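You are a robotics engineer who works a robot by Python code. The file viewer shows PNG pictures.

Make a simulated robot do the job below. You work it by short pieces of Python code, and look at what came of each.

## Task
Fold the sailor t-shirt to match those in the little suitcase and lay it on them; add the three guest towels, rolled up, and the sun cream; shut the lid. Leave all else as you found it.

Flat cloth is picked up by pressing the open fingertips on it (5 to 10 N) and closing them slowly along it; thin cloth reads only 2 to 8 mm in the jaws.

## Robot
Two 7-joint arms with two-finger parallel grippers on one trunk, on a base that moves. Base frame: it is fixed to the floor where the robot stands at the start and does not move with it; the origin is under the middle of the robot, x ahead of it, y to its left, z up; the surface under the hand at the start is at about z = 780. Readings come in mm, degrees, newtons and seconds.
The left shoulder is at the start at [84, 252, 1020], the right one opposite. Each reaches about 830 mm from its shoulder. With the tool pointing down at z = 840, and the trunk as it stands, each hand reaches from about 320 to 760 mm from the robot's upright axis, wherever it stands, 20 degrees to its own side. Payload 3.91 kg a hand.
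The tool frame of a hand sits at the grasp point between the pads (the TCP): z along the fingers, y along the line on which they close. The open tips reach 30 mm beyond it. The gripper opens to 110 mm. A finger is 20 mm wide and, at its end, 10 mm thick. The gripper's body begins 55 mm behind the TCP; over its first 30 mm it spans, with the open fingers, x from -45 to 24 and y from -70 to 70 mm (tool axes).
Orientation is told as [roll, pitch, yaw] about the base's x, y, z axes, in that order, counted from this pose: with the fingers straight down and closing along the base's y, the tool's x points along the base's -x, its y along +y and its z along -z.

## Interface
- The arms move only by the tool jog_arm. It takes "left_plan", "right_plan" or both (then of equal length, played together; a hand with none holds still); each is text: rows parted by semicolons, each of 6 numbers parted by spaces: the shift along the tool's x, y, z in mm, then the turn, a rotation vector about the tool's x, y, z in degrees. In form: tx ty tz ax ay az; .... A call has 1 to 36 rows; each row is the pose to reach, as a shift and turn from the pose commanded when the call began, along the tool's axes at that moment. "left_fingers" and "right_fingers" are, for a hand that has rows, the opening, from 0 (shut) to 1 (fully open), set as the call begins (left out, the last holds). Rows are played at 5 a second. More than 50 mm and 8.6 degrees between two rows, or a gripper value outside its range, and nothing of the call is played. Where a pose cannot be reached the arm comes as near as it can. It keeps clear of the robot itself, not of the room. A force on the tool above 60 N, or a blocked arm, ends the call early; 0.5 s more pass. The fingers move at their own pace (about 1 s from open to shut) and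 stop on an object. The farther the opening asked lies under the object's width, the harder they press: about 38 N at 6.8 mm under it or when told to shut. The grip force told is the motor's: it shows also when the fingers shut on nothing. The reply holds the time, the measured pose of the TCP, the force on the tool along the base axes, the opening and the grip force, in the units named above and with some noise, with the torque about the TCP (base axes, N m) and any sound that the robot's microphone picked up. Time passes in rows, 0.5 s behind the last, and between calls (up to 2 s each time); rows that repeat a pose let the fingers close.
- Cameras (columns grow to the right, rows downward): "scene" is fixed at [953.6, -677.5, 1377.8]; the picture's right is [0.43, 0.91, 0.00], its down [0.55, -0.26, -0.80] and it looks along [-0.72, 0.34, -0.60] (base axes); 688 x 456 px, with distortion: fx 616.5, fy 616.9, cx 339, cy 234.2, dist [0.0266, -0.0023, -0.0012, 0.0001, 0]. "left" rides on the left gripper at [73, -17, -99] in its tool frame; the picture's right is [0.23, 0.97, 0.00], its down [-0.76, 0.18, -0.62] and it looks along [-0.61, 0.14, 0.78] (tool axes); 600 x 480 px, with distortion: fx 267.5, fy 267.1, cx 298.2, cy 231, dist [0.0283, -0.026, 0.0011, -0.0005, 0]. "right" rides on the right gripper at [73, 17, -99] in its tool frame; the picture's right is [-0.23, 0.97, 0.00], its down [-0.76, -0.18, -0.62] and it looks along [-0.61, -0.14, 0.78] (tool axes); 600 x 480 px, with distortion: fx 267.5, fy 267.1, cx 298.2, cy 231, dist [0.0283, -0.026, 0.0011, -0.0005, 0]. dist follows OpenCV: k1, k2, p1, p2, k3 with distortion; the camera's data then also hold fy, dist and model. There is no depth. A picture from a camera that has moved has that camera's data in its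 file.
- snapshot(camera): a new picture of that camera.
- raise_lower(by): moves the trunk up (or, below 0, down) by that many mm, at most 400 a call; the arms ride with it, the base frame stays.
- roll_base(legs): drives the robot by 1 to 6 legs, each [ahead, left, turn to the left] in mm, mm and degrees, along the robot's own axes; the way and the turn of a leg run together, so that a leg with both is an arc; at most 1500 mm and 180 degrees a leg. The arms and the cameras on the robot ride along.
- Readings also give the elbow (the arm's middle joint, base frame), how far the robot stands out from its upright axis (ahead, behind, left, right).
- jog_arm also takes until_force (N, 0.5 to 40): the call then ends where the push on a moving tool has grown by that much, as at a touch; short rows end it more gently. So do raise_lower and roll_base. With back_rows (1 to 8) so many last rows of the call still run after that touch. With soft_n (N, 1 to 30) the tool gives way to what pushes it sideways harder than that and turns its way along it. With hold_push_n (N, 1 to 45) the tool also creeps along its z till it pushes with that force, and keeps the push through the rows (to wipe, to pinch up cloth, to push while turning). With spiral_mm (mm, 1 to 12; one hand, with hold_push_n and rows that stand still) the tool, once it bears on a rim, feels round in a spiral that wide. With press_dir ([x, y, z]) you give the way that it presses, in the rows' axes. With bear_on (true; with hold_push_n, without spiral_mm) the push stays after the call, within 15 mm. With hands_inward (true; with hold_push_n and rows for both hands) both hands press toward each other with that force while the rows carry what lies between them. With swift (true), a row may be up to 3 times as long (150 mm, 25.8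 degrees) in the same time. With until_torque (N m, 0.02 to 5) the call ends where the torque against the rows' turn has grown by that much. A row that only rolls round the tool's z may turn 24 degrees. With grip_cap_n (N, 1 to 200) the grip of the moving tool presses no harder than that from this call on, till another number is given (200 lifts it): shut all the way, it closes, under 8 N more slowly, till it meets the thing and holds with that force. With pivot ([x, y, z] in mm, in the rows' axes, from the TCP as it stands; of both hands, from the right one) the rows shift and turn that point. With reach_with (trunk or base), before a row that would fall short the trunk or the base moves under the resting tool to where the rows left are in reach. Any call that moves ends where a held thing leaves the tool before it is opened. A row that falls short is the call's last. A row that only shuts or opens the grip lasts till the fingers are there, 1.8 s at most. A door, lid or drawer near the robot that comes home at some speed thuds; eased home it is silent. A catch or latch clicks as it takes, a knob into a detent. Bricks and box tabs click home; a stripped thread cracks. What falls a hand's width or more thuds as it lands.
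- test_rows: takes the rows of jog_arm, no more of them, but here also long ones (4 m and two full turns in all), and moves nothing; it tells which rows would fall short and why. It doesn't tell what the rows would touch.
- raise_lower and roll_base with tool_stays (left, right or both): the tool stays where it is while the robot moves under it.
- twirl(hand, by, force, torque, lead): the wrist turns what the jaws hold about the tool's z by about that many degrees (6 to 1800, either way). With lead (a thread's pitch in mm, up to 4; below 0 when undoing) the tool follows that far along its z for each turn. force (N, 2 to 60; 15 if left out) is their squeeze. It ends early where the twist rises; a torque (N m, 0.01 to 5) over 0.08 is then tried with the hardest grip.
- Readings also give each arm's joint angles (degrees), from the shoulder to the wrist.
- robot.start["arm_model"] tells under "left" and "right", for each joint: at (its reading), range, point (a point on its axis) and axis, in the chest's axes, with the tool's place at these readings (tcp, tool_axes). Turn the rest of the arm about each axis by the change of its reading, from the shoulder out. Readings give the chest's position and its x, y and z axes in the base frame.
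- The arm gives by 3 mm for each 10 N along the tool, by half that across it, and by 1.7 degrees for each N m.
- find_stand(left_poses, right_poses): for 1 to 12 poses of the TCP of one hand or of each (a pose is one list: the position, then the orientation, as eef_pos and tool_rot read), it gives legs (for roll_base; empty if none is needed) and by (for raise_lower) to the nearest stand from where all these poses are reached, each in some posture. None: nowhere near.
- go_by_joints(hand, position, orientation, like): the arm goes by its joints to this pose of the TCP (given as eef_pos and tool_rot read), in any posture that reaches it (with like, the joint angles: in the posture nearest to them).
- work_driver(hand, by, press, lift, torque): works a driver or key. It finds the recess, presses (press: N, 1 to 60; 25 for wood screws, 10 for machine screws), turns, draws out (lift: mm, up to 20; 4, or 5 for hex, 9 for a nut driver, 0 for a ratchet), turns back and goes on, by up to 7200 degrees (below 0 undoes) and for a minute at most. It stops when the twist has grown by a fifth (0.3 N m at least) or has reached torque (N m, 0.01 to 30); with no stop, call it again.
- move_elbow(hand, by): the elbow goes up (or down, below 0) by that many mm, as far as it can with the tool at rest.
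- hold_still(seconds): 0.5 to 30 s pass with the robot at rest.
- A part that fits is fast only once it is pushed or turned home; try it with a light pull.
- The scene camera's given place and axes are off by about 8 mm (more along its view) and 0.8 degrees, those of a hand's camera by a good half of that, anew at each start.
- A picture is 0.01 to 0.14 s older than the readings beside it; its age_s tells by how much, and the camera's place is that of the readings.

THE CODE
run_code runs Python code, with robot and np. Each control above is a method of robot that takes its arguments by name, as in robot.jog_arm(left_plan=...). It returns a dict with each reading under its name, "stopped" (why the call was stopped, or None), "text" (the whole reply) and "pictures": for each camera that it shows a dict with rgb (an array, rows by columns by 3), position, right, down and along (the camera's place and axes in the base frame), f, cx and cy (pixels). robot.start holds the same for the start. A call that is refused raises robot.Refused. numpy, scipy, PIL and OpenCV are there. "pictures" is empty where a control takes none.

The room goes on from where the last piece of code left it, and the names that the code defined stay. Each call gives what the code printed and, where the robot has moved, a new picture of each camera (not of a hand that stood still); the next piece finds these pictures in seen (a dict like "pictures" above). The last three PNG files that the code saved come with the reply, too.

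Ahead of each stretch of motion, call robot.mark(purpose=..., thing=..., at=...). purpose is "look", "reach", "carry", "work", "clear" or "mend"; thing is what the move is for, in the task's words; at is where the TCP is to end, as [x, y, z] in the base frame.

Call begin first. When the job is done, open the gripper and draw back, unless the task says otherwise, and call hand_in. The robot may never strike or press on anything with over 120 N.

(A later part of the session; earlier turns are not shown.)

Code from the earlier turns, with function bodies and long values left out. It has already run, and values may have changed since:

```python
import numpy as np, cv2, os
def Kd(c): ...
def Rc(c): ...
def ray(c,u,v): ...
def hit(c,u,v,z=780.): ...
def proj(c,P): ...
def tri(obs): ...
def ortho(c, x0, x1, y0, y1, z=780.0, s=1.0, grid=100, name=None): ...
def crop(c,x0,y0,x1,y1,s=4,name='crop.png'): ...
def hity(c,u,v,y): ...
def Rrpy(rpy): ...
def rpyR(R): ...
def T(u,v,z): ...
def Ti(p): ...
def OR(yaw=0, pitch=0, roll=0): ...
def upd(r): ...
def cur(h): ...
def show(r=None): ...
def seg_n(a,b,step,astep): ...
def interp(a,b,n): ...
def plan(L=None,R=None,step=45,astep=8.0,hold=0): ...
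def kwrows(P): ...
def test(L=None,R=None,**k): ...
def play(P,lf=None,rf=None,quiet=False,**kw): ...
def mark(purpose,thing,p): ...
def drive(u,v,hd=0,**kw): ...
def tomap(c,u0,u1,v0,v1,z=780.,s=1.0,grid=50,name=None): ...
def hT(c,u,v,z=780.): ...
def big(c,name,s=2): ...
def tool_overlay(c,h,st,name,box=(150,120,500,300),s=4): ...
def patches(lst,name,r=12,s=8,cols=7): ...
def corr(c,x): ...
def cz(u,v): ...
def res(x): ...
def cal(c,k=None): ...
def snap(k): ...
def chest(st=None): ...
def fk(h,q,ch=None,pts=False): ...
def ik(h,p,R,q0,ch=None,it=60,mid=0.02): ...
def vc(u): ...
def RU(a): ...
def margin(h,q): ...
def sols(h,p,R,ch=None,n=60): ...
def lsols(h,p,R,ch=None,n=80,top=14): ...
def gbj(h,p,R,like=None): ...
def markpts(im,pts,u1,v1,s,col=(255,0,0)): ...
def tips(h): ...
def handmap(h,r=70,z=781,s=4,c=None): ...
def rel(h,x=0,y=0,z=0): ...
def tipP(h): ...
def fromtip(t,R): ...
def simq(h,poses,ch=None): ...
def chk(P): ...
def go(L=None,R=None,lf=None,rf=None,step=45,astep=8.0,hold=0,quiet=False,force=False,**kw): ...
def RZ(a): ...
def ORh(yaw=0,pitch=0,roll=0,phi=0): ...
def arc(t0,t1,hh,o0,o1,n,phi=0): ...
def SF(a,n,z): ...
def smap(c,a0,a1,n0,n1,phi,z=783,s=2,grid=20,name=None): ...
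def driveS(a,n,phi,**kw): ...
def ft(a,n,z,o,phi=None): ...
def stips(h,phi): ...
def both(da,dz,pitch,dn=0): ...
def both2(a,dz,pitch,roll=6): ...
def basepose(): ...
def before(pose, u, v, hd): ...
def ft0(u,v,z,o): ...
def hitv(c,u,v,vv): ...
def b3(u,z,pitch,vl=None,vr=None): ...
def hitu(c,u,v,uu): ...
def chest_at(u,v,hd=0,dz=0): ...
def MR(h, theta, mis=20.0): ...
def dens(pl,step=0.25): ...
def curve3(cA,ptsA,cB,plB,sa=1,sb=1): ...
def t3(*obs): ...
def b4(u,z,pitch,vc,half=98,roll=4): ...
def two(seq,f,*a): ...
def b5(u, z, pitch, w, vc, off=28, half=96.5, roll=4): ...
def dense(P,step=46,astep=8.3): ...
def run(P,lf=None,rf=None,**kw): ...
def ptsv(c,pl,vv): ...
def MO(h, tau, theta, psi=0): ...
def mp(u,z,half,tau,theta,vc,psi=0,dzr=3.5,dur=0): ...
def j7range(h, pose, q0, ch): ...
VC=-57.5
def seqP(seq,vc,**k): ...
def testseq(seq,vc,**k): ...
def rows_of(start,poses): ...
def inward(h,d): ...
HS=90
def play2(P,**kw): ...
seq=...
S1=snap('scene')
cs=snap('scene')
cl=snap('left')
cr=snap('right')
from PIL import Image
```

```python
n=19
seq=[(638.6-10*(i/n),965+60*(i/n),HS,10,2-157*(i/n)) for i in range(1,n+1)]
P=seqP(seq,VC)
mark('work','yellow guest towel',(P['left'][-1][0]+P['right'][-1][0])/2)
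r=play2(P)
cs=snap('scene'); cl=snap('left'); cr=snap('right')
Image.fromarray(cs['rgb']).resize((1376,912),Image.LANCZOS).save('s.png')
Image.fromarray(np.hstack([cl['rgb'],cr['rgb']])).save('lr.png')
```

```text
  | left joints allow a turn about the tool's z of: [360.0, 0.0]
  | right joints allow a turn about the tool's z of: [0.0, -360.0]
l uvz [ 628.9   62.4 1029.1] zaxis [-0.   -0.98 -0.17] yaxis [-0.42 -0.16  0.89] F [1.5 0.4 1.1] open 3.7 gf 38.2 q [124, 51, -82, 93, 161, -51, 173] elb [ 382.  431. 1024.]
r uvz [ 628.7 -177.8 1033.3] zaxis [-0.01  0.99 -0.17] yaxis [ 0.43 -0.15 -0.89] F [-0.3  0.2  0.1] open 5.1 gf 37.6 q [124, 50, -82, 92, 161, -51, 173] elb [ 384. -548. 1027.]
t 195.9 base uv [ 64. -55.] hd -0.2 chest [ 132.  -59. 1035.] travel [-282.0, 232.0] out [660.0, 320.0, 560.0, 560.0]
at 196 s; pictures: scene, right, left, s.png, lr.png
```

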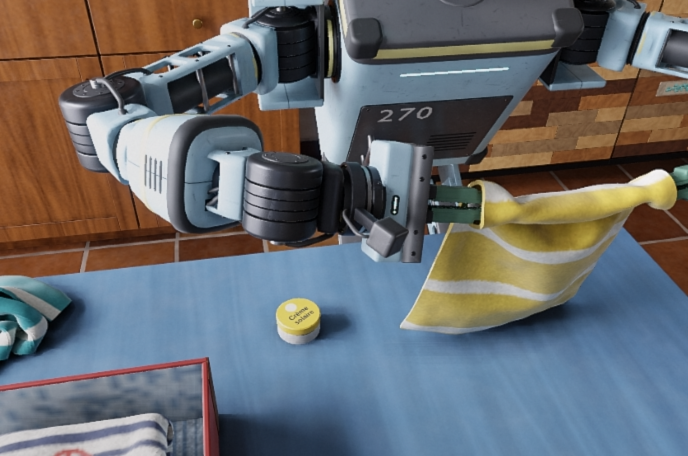

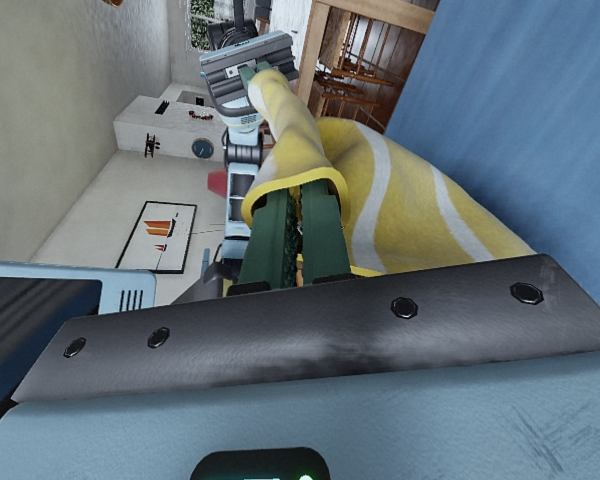

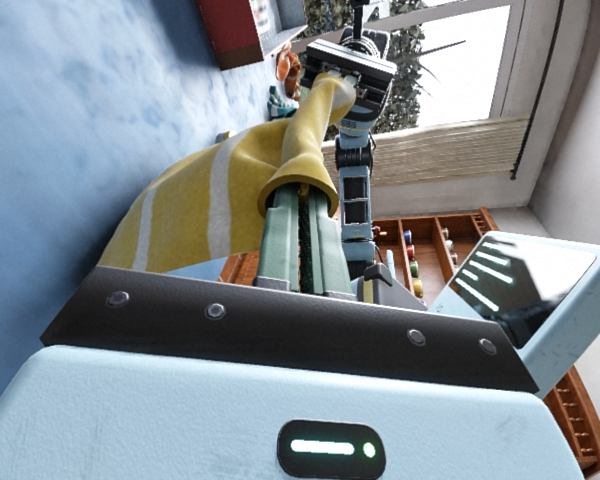

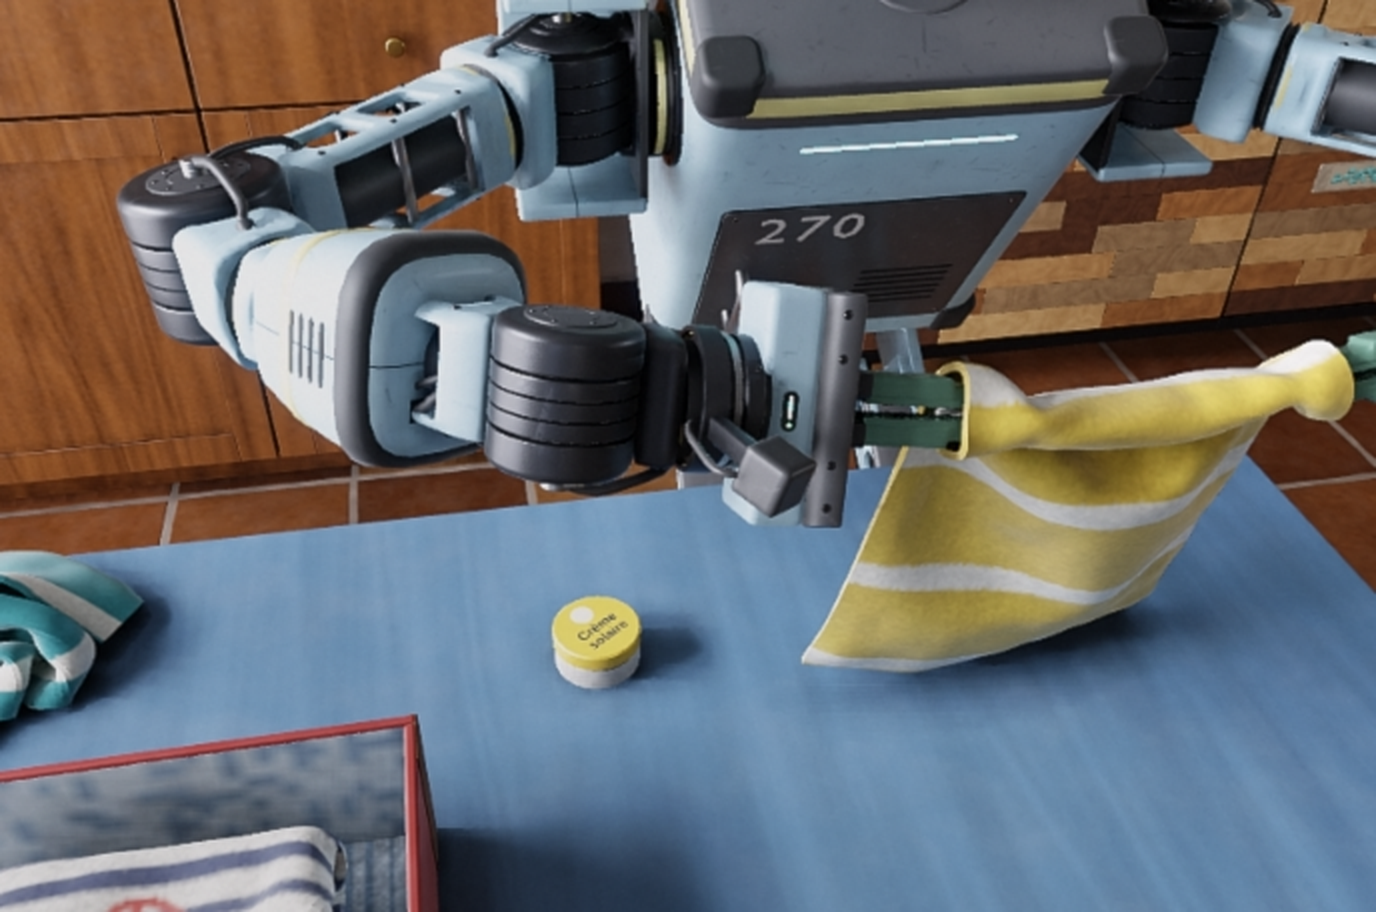

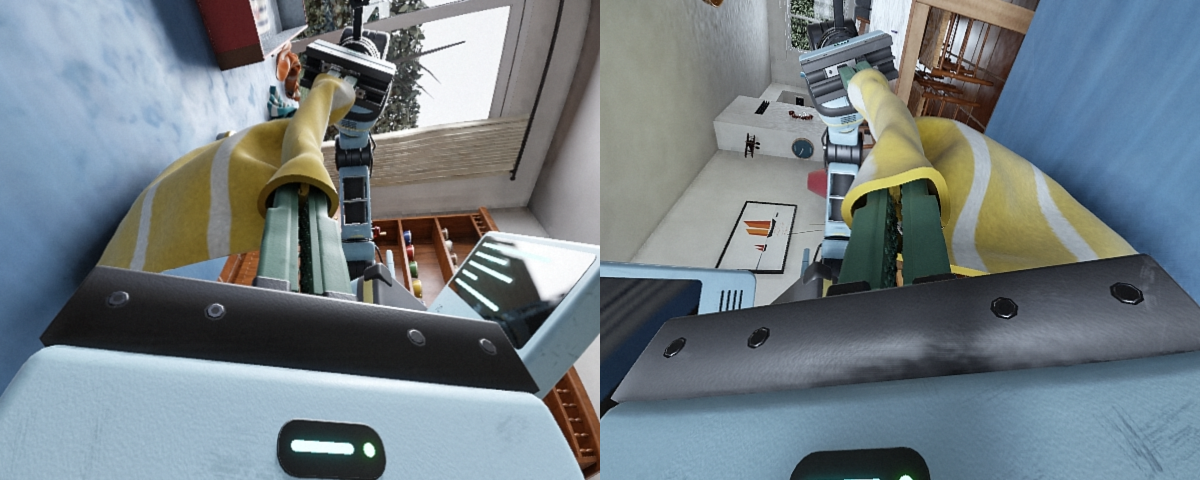

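```python
print('corner R',hitv(cs,402,328,-178),'stripe1',hitv(cs,425,286,-178),'stripe2',hitv(cs,455,226,-178))
print('mid bottom',hitv(cs,495,326,-57),'mid s1',hitv(cs,522,298,-57),'mid s2',hitv(cs,545,258,-57))
seq=[(660,1040,HS,10,-155),(695,1042,HS,10,-155),(715,1030,HS,10,-155),(700,1000,HS,12,-155),(665,972,HS,14,-156),(628,945,HS,17,-157),(590,918,HS,20,-158),(552,890,HS,24,-159),(515,860,HS,28,-160),(482,830,HS,32,-160),(455,802,HS,36,-160)]
testseq(seq,VC)
```

```text
corner R [ 475.4 -178.   695.3] stripe1 [ 548.6 -178.   848.1] stripe2 [ 612.7 -178.   992. ]
mid bottom [530.3 -57.  735.6] mid s1 [578.8 -57.  836.7] mid s2 [603.6 -57.  923.9]
every row is in reach
at 197 s; pictures: scene
```

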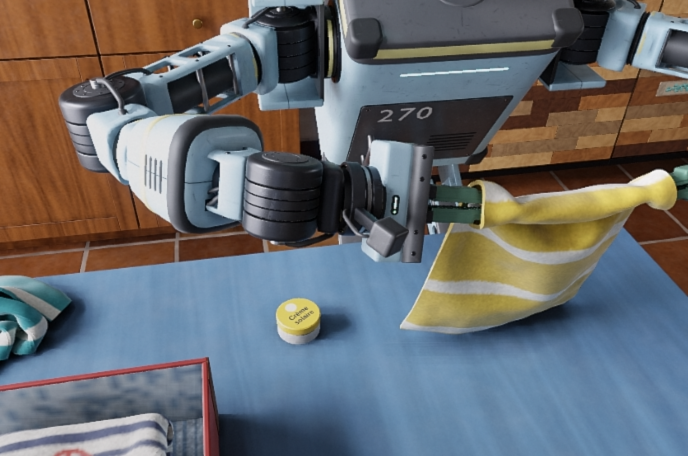

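```python
P=seqP(seq,VC)
p,R=P['right'][-1]
print('cam',Ti(p+R@np.array([73,17,-99])).round(), 'corners',[Ti(p+R@np.array([x,y,-55])).round() for x in (-45,24) for y in (-70,70)])
P1={h:P[h][:-2] for h in P}
mark('work','yellow guest towel',(P['left'][-1][0]+P['right'][-1][0])/2)
r=play2(P1)
def look(name='s.png'):
    global cs,cl,cr
    cs=snap('scene'); cl=snap('left'); cr=snap('right')
cs=snap('scene'); cl=snap('left'); cr=snap('right')
crop(cs,250,130,688,456,3,'s.png')
```

```text
cam [ 529. -247.  889.] corners [array([ 389., -187.,  896.]), array([ 437., -264.,  790.]), array([ 454., -173.,  915.]), array([ 501., -250.,  809.])]
  | left joints allow a turn about the tool's z of: [360.0, 0.0]
  | right joints allow a turn about the tool's z of: [0.0, -360.0]
l uvz [514.7  58.9 874.3] zaxis [-0.   -0.88 -0.47] yaxis [-0.34 -0.44  0.83] F [1.2 0.3 0.2] open 3.7 gf 37.9 q [139, 59, -119, 120, 153, -30, 173] elb [ 341.  463. 1059.]
r uvz [ 515.  -173.9  878.3] zaxis [ 0.    0.88 -0.47] yaxis [ 0.34 -0.44 -0.83] F [0.  0.3 0.2] open 5.1 gf 38.2 q [140, 58, -120, 120, 154, -29, 173] elb [ 343. -580. 1063.]
t 199.8 base uv [ 64. -55.] hd -0.2 chest [ 132.  -59. 1035.] travel [-282.0, 232.0] out [550.0, 320.0, 600.0, 590.0]
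at 200 s; pictures: scene, right, left, s.png
```

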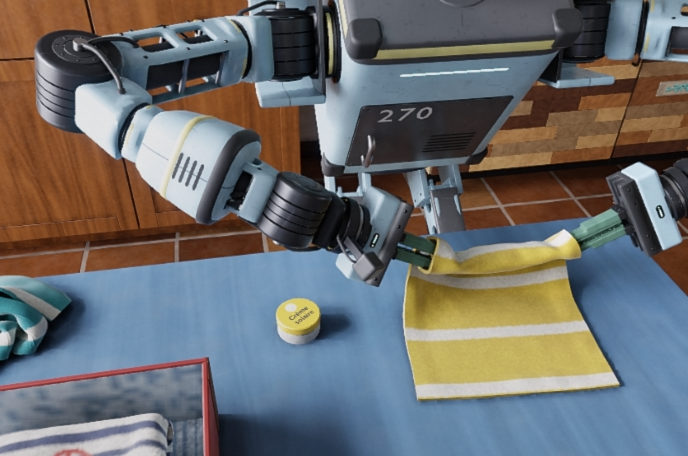

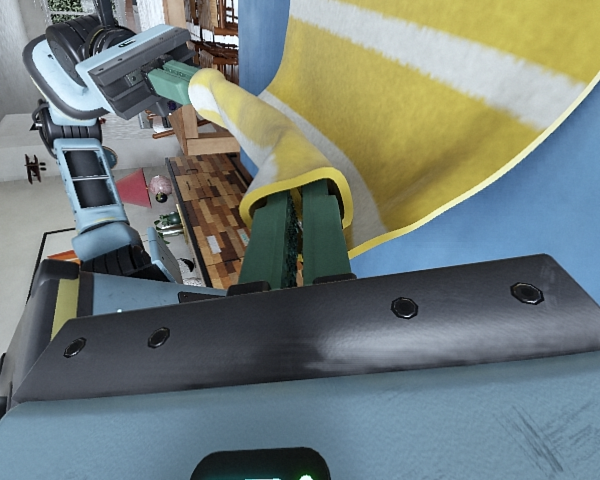

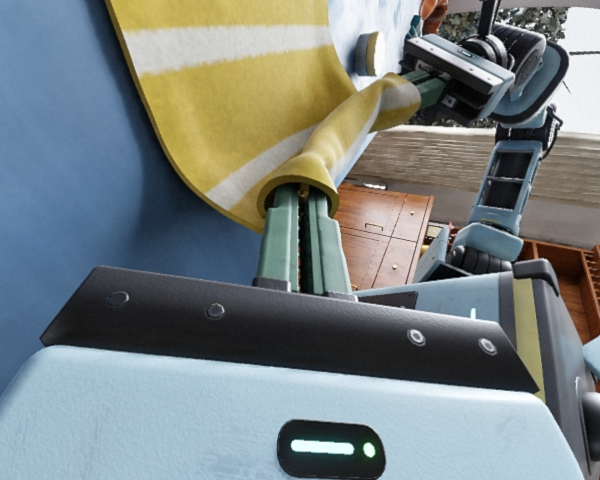

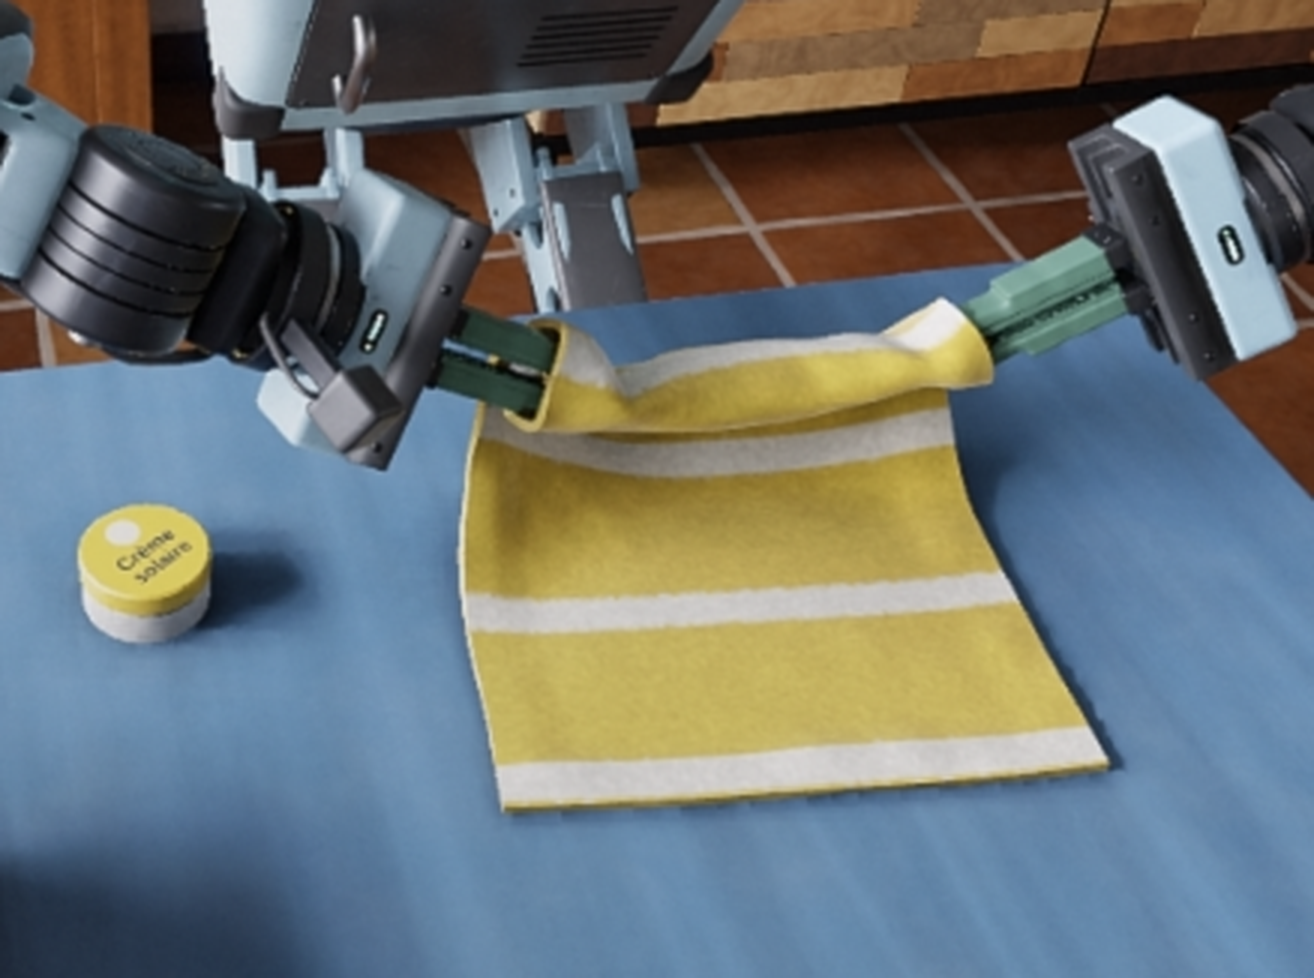

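```python
print(hT(cs,418,399),hT(cs,619,385))
seq=[(490,836,HS,31,-160),(470,815,HS,34,-160),(458,800,HS+1,36,-160)]
P=seqP(seq,VC)
r=play2(P)
cs=snap('scene'); cl=snap('left'); cr=snap('right')
crop(cs,250,130,688,456,3,'s.png')
print(hT(cs,418,399),hT(cs,619,385))
```

```text
[ 668.1 -215.   780. ] [687.7  32.1 780. ]
  | left joints allow a turn about the tool's z of: [360.0, -10.0]
  | right joints allow a turn about the tool's z of: [10.0, -360.0]
l uvz [457.7  56.8 817.5] zaxis [ 0.   -0.81 -0.59] yaxis [-0.34 -0.55  0.76] F [ 1.1 -0.2  0.4] open 3.7 gf 38.7 q [149, 54, -140, 131, 149, -15, 173] elb [ 350.  451. 1091.]
r uvz [ 457.8 -172.1  821. ] zaxis [ 0.01  0.81 -0.59] yaxis [ 0.34 -0.56 -0.76] F [0.1 1.1 0.4] open 5.1 gf 37.9 q [150, 53, -140, 131, 150, -14, 173] elb [ 352. -566. 1097.]
t 200.9 base uv [ 64. -55.] hd -0.2 chest [ 132.  -59. 1035.] travel [-282.0, 232.0] out [490.0, 320.0, 590.0, 580.0]
[ 668.1 -215.   780. ] [687.7  32.1 780. ]
at 201 s; pictures: scene, right, left, s.png
```

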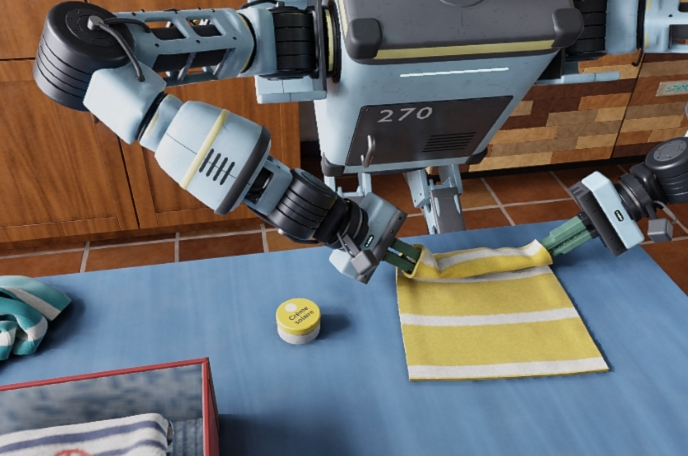

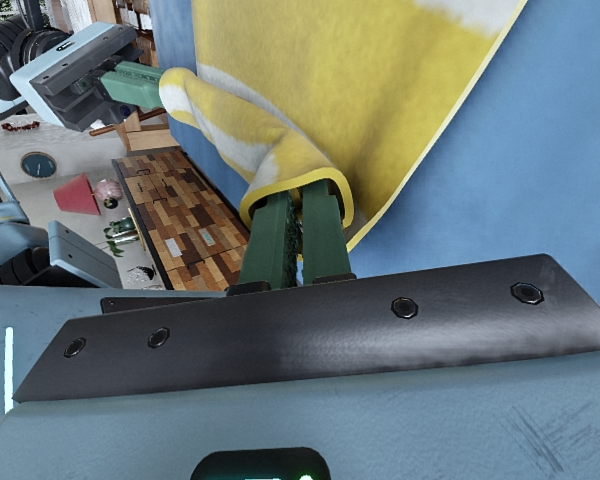

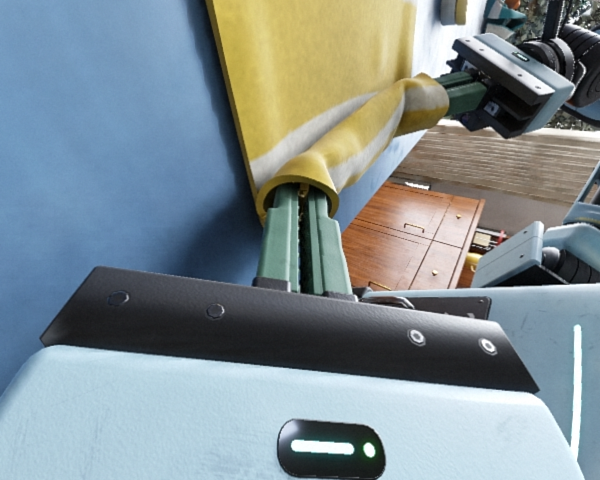

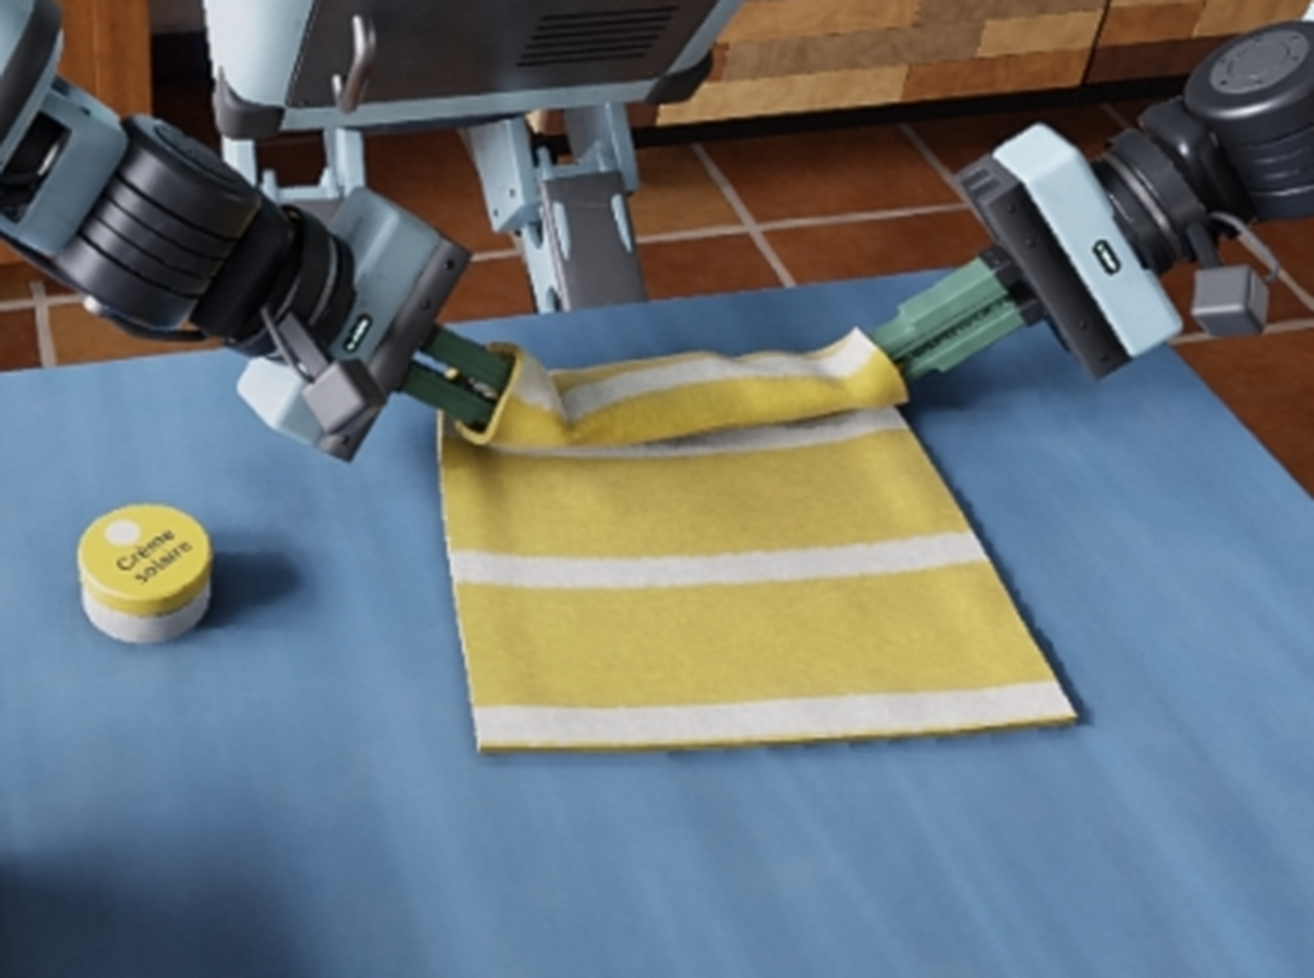

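```python
pR,RR_=cur('right')
w=[(pR,RR_),(pR,RR_),(pR-RR_[:,2]*15,RR_),(pR-RR_[:,2]*35,RR_),(pR-RR_[:,2]*62,RR_)]
mark('clear','yellow guest towel',w[-1][0])
r=play2({'right':w},rf=0.11)
cs=snap('scene'); cl=snap('left'); cr=snap('right')
crop(cs,330,190,640,400,4,'s.png')
```

```text
  | right joints allow a turn about the tool's z of: [0.0, -360.0]
l uvz [458.1  57.2 817.8] zaxis [ 0.   -0.81 -0.59] yaxis [-0.34 -0.55  0.76] F [1.  0.7 0.4] open 3.7 gf 38.2 q [149, 54, -140, 130, 149, -15, 173] elb [ 350.  451. 1091.]
r uvz [ 458.  -222.7  857.9] zaxis [ 0.01  0.81 -0.59] yaxis [ 0.34 -0.55 -0.76] F [ 0.1 -0.1  0. ] open 12.2 gf 0.0 q [162, 63, -145, 131, 150, -27, 174] elb [ 293. -601. 1104.]
t 203.1 base uv [ 64. -55.] hd -0.2 chest [ 132.  -59. 1035.] travel [-282.0, 232.0] out [490.0, 320.0, 590.0, 620.0]
at 203 s; pictures: scene, right, s.png
```

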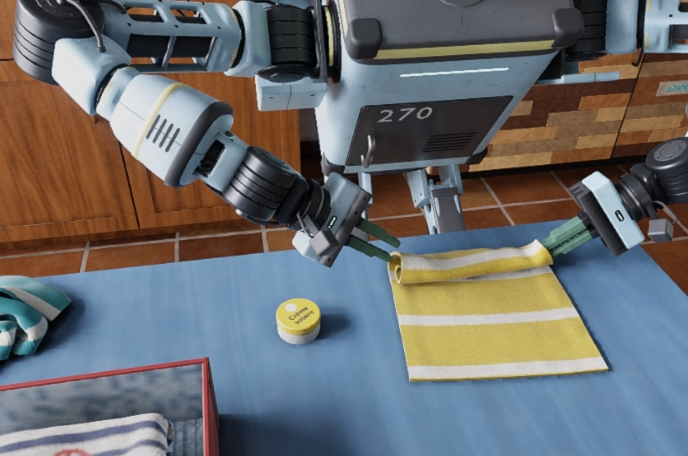

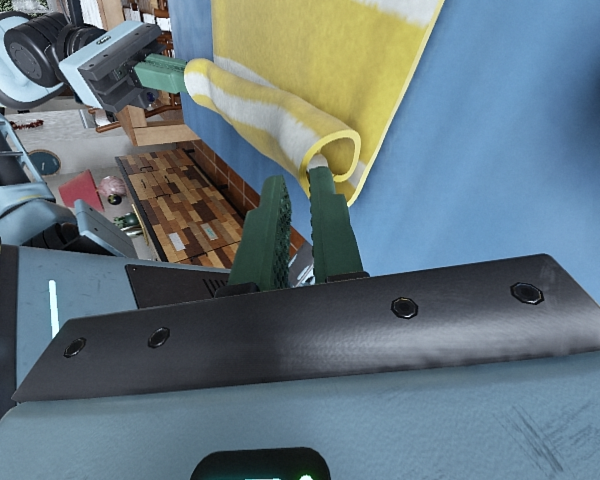

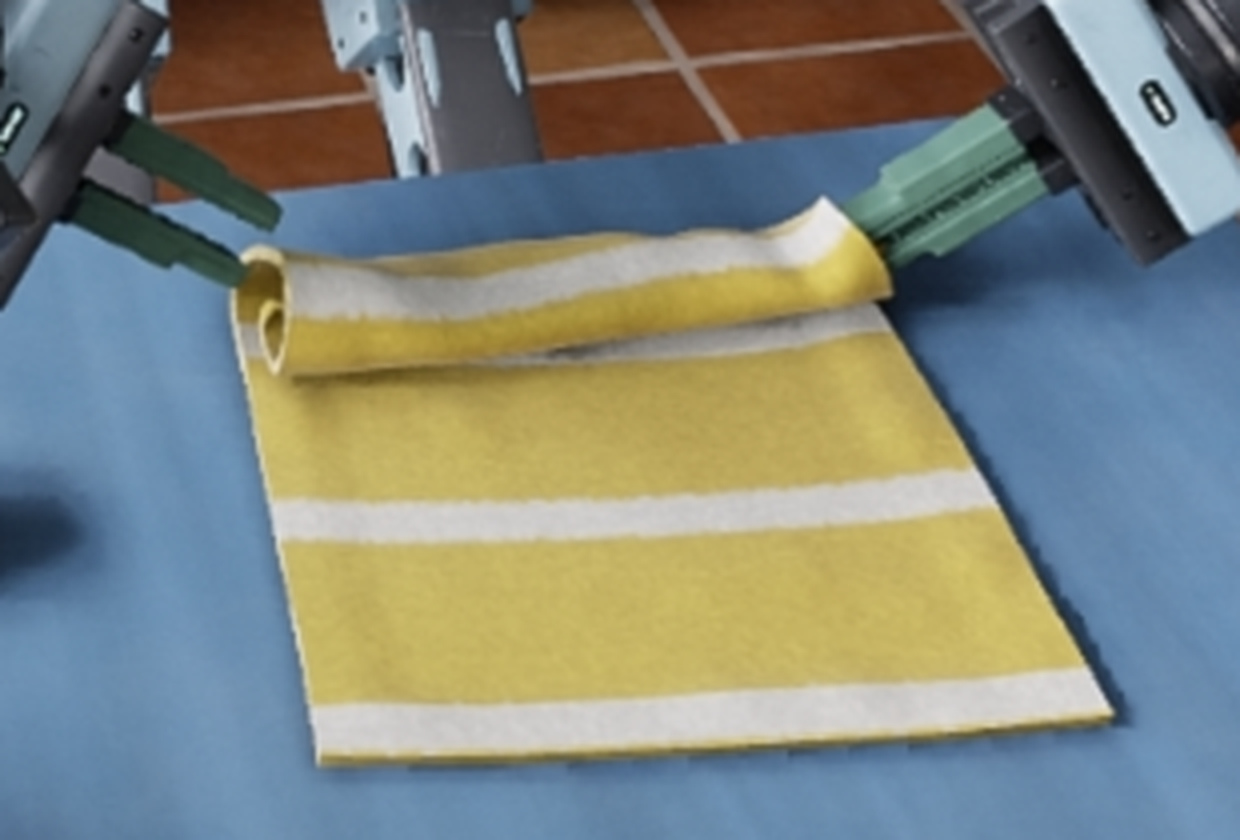

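```python
pL,RL_=cur('left')
w=[(pL,RL_),(pL,RL_),(pL-RL_[:,2]*15,RL_),(pL-RL_[:,2]*35,RL_),(pL-RL_[:,2]*62,RL_)]
mark('clear','yellow guest towel',w[-1][0])
r=play2({'left':w},lf=0.11)
cs=snap('scene'); cl=snap('left'); cr=snap('right')
crop(cs,330,190,640,400,4,'s.png')
crop(cr,160,30,460,230,4,'r.png')
crop(cl,160,30,460,230,4,'l.png')
```

```text
| left joints allow a turn about the tool's z of: [360.0, 0.0]
l uvz [457.7 107.7 854.1] zaxis [ 0.   -0.81 -0.58] yaxis [-0.34 -0.55  0.76] F [ 0.9  0.4 -0.2] open 11.6 gf 0.0 q [161, 65, -144, 131, 149, -28, 173] elb [ 290.  486. 1097.]
r uvz [ 458.2 -222.4  857.6] zaxis [ 0.01  0.81 -0.59] yaxis [ 0.34 -0.55 -0.76] F [-0.  -0.3 -0.1] open 12.2 gf 0.0 q [162, 63, -145, 131, 150, -27, 174] elb [ 294. -601. 1104.]
t 204.8 base uv [ 64. -55.] hd -0.2 chest [ 132.  -59. 1035.] travel [-282.0, 232.0] out [490.0, 320.0, 620.0, 620.0]
at 205 s; pictures: scene, left, s.png, r.png, l.png
```

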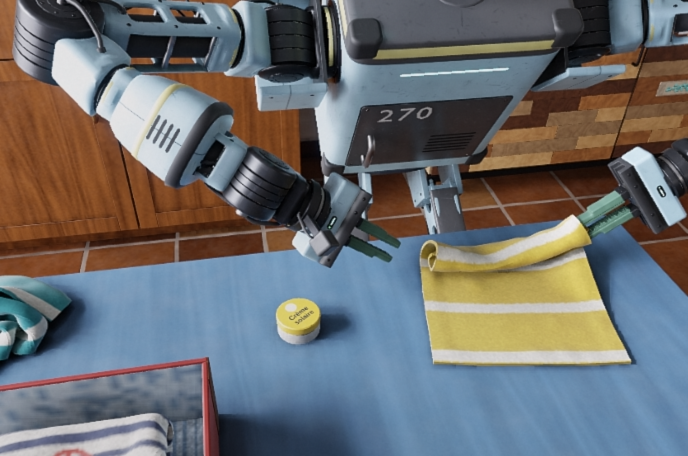

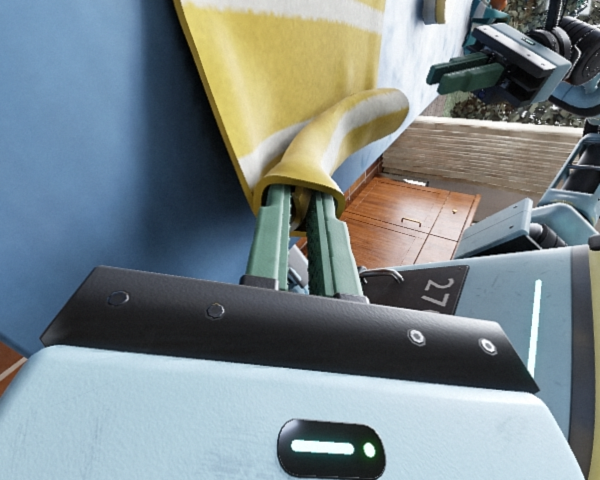

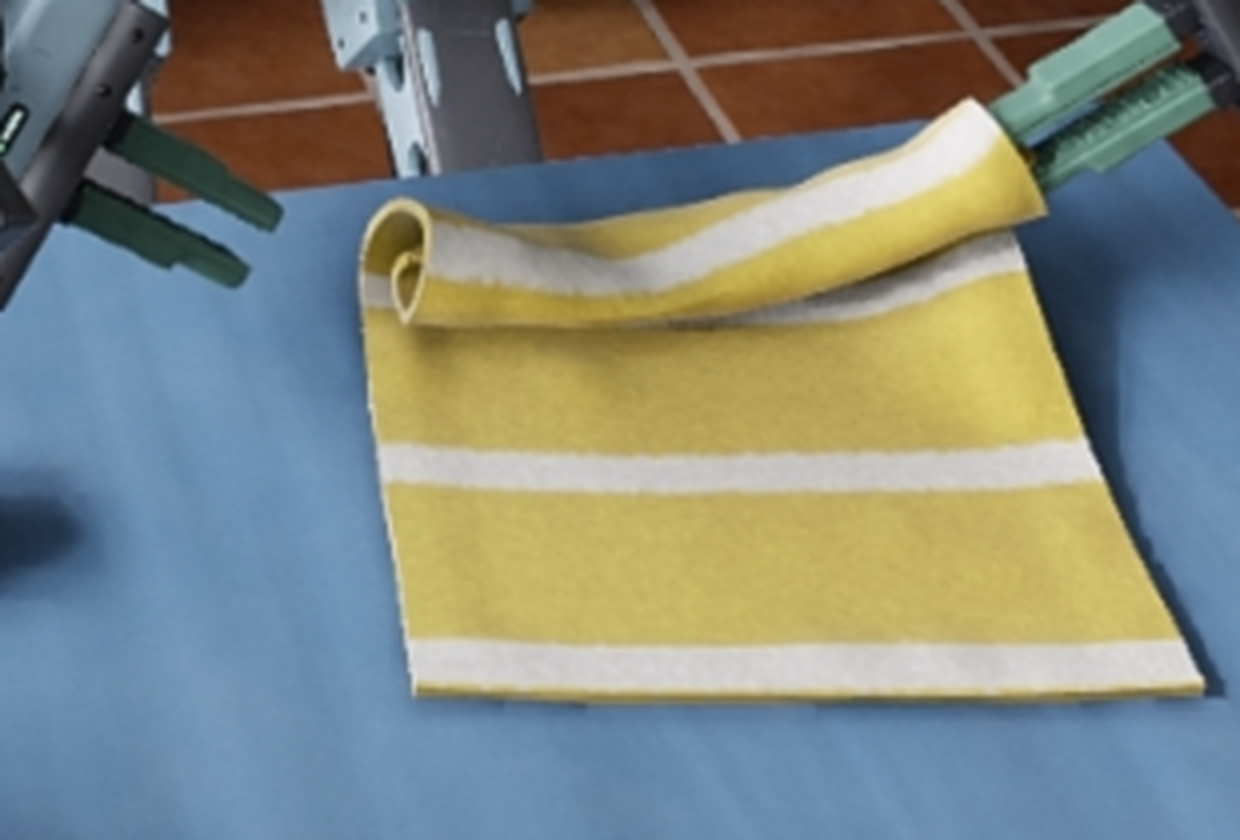

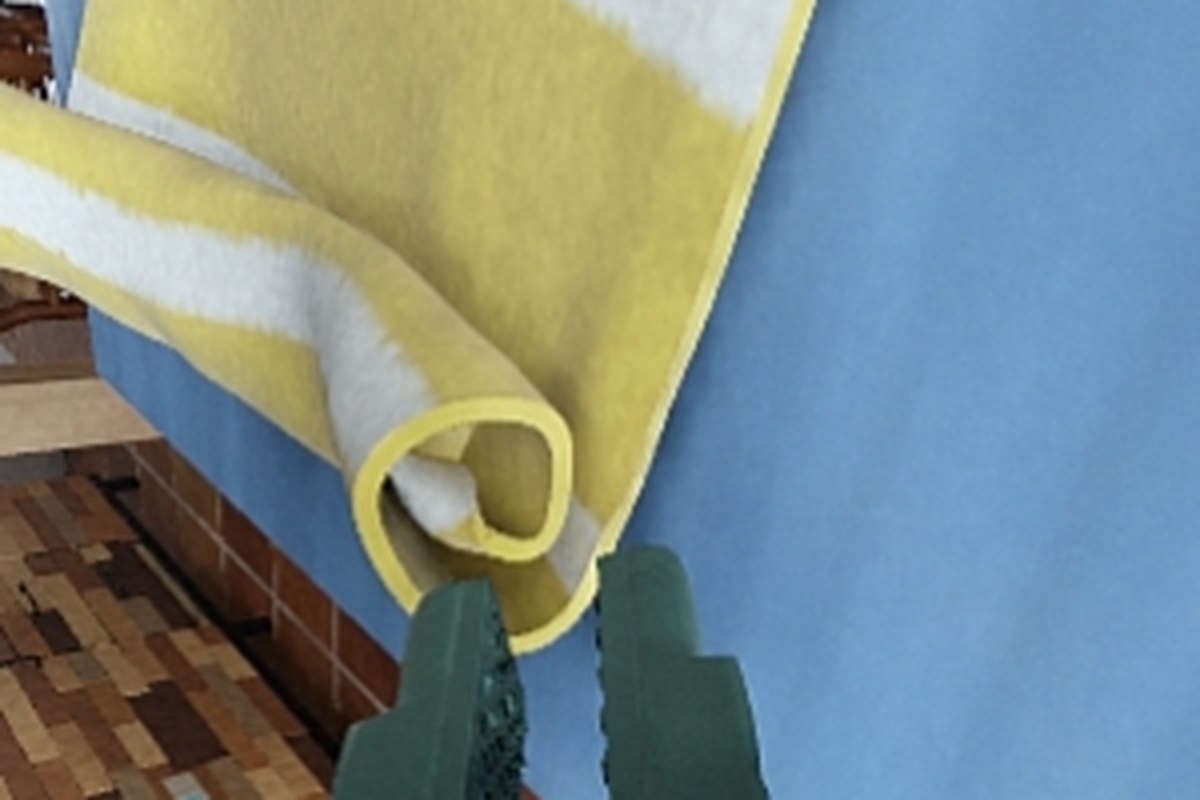

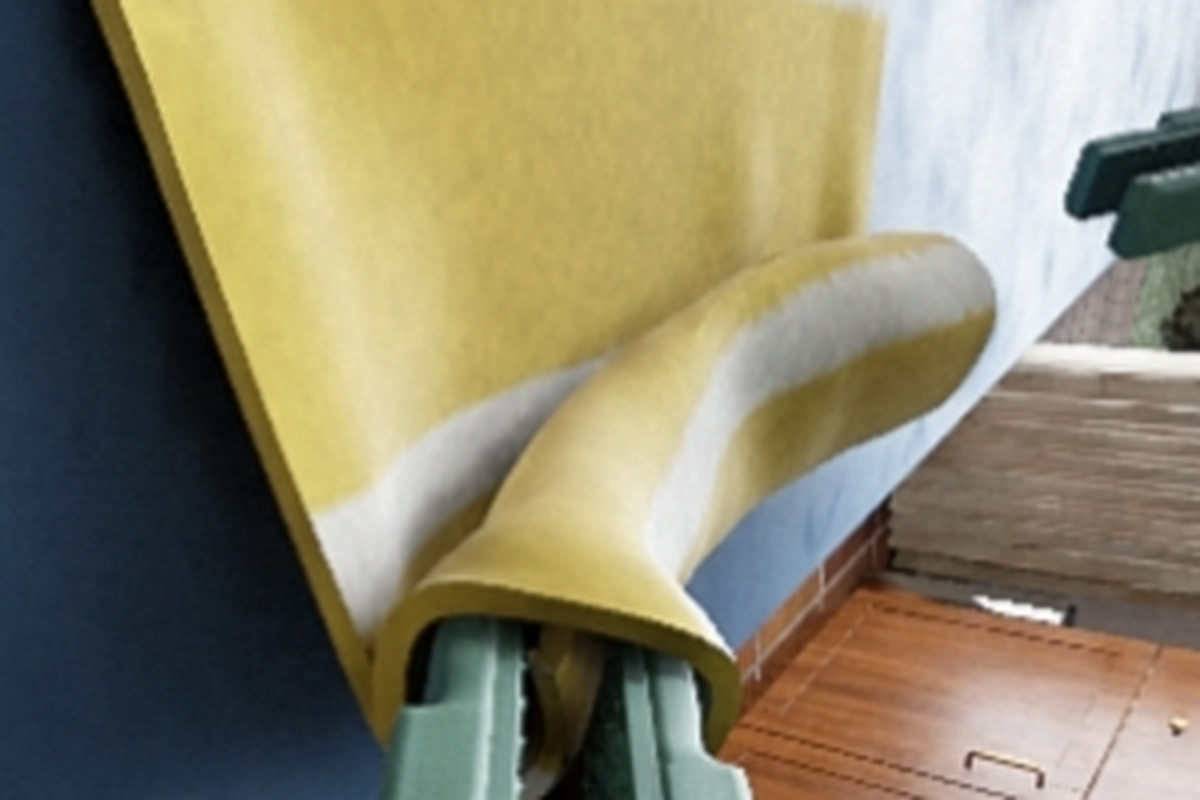

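```python
tp=tipP('left'); print(tp)
mark('mend','yellow guest towel',T(458,112,822))
a=fromtip((458,86,818),RL_); b=fromtip((458,88,803),RL_)
r=play2({'left':[a,b,b]},lf=0.19,quiet=True)
p1=b[0]
d=Ti(-RL_[:,2]); d2=T(0,np.cos(np.radians(28)),np.sin(np.radians(28)))
w=[(p1,RL_),(p1+d2*10,RL_),(p1+d2*25,RL_),(p1+d2*48,RL_)]
mark('clear','yellow guest towel',w[-1][0])
r=play2({'left':w},lf=0.09)
cs=snap('scene'); cl=snap('left'); cr=snap('right')
crop(cs,378,190,688,400,4,'s.png')
crop(cl,160,30,460,230,4,'l.png')
```

```text
[457.81862316  83.3455257  836.61112364]
  | left joints allow a turn about the tool's z of: [360.0, 0.0]
  | left joints allow a turn about the tool's z of: [350.0, 0.0]
l uvz [457.4 155.2 842.7] zaxis [ 0.   -0.81 -0.58] yaxis [-0.34 -0.55  0.76] F [ 0.8  0.7 -0.2] open 10.2 gf 0.0 q [159, 75, -143, 128, 143, -38, 173] elb [ 248.  509. 1061.]
r uvz [ 458.1 -222.3  857.7] zaxis [ 0.01  0.81 -0.59] yaxis [ 0.34 -0.55 -0.76] F [-0.3 -0.1  0.1] open 12.2 gf 0.0 q [163, 63, -146, 131, 150, -27, 173] elb [ 294. -601. 1105.]
t 207.1 base uv [ 64. -55.] hd -0.2 chest [ 132.  -59. 1033.] travel [-282.0, 232.0] out [490.0, 320.0, 640.0, 620.0]
at 207 s; pictures: scene, left, s.png, l.png
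```

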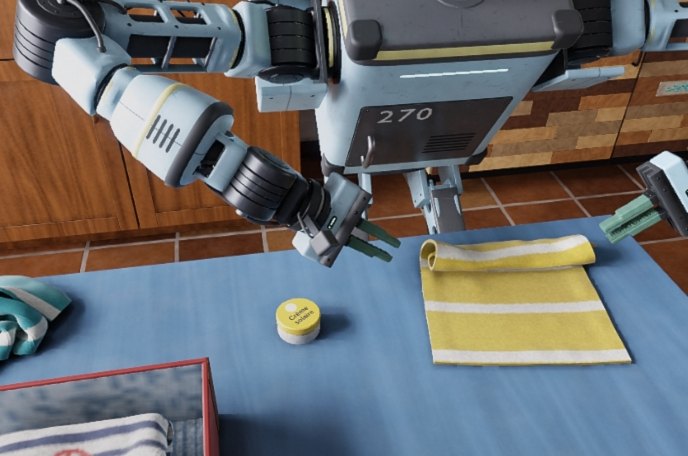

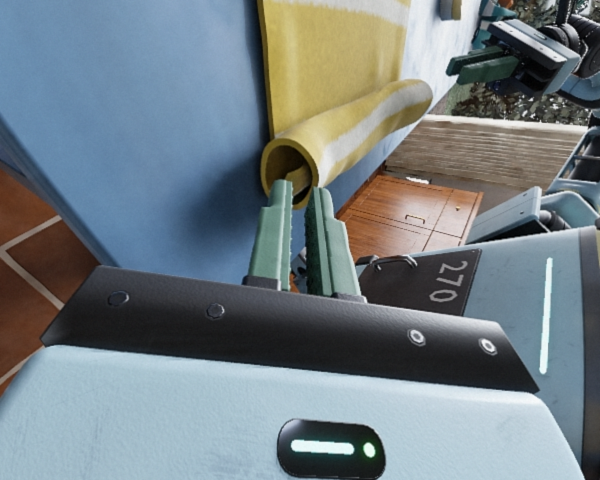

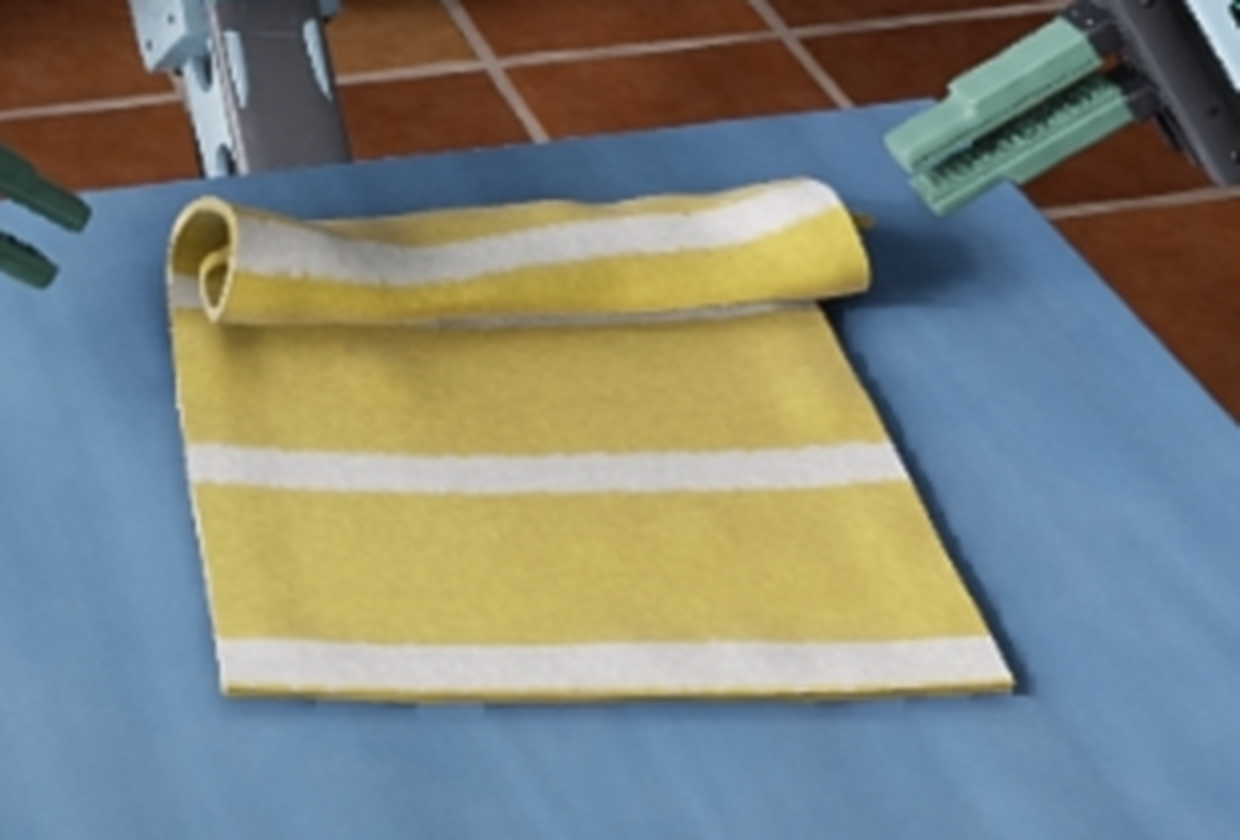

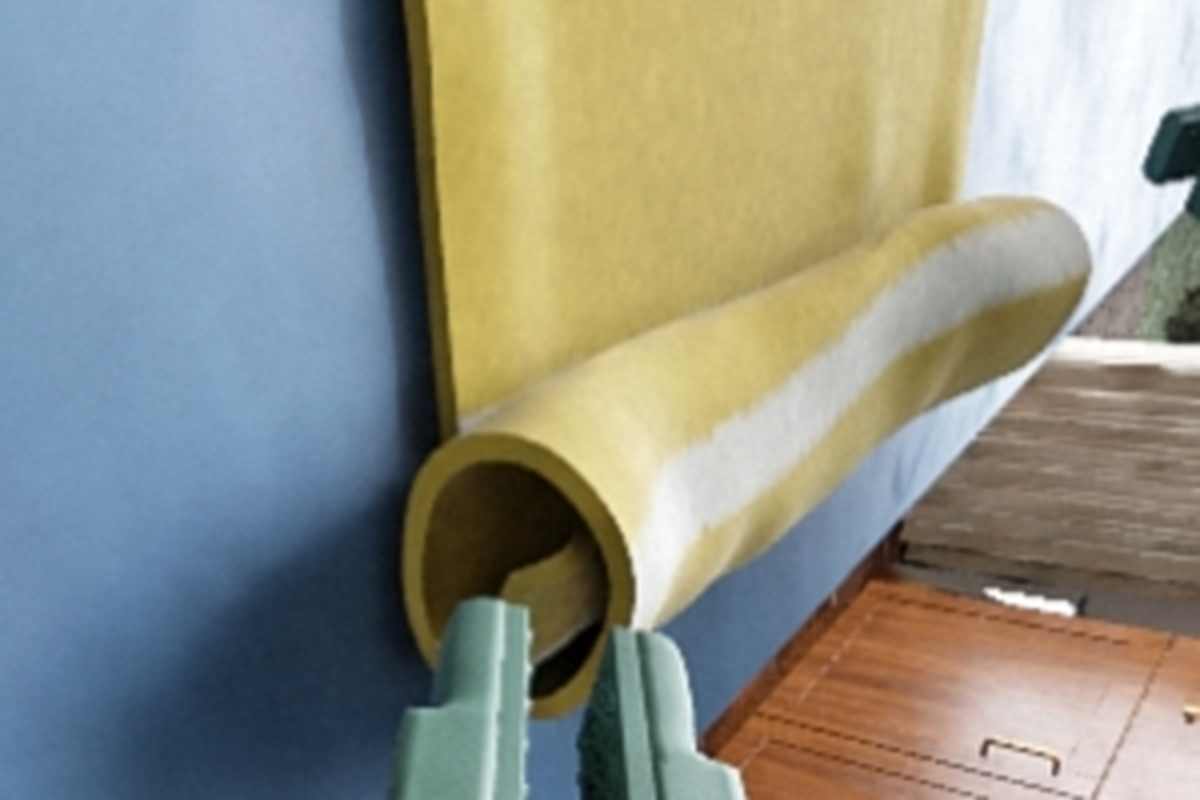

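```python
print('tail corners',hT(cs,434,364),hT(cs,631,363))
print('cam L',Ti(cl['position']).round(),'cam R',Ti(cr['position']).round())
for px in [(432,271),(470,271),(510,271),(550,269),(594,263)]: print('front low',hT(cs,*px,790))
for px in [(430,239),(460,245),(510,241),(550,239),(580,235)]: print('rear sil',hT(cs,*px,805),hT(cs,*px,815))
# top silhouette in left cam
for px in [(319,185),(330,174),(350,158),(380,140),(405,125),(425,110),(432,95)]: print('top',hitu(cl,*px,450),hitu(cl,*px,440))
crop(cr,160,30,460,230,4,'r.png')
```

```text
tail corners [ 619.6 -180.4  780. ] [658.3  65.3 780. ]
cam L [534. 229. 910.] cam R [ 526. -294.  919.]
front low [ 458.5 -135.3  790. ]
front low [467.5 -80.4 790. ]
front low [477.  -22.5 790. ]
front low [482.3  37.3 790. ]
front low [480.1 107.8 790. ]
rear sil [ 402.9 -123.3  805. ] [ 415.1 -128.   815. ]
rear sil [424.3 -83.  805. ] [436.1 -88.3 815. ]
rear sil [427.3  -4.9 805. ] [439.  -11.6 815. ]
rear sil [432.5  57.1 805. ] [444.2  49.3 815. ]
rear sil [430.7 106.9 805. ] [442.3  98.3 815. ]
top [450.  102.3 822.2] [440.   87.2 811.8]
top [450.   86.3 821. ] [440.   69.4 810.5]
top [450.   58.6 821.9] [440.   38.4 811.5]
top [450.   19.6 828.8] [440.   -5.3 819.2]
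top [450.  -19.3 835.6] [440.  -48.8 826.8]
top [450.  -65.2 839.4] [ 440.  -100.2  831. ]
top [ 450.  -121.6  830.8] [ 440.  -163.3  821.5]
at 207 s; pictures: r.png
```

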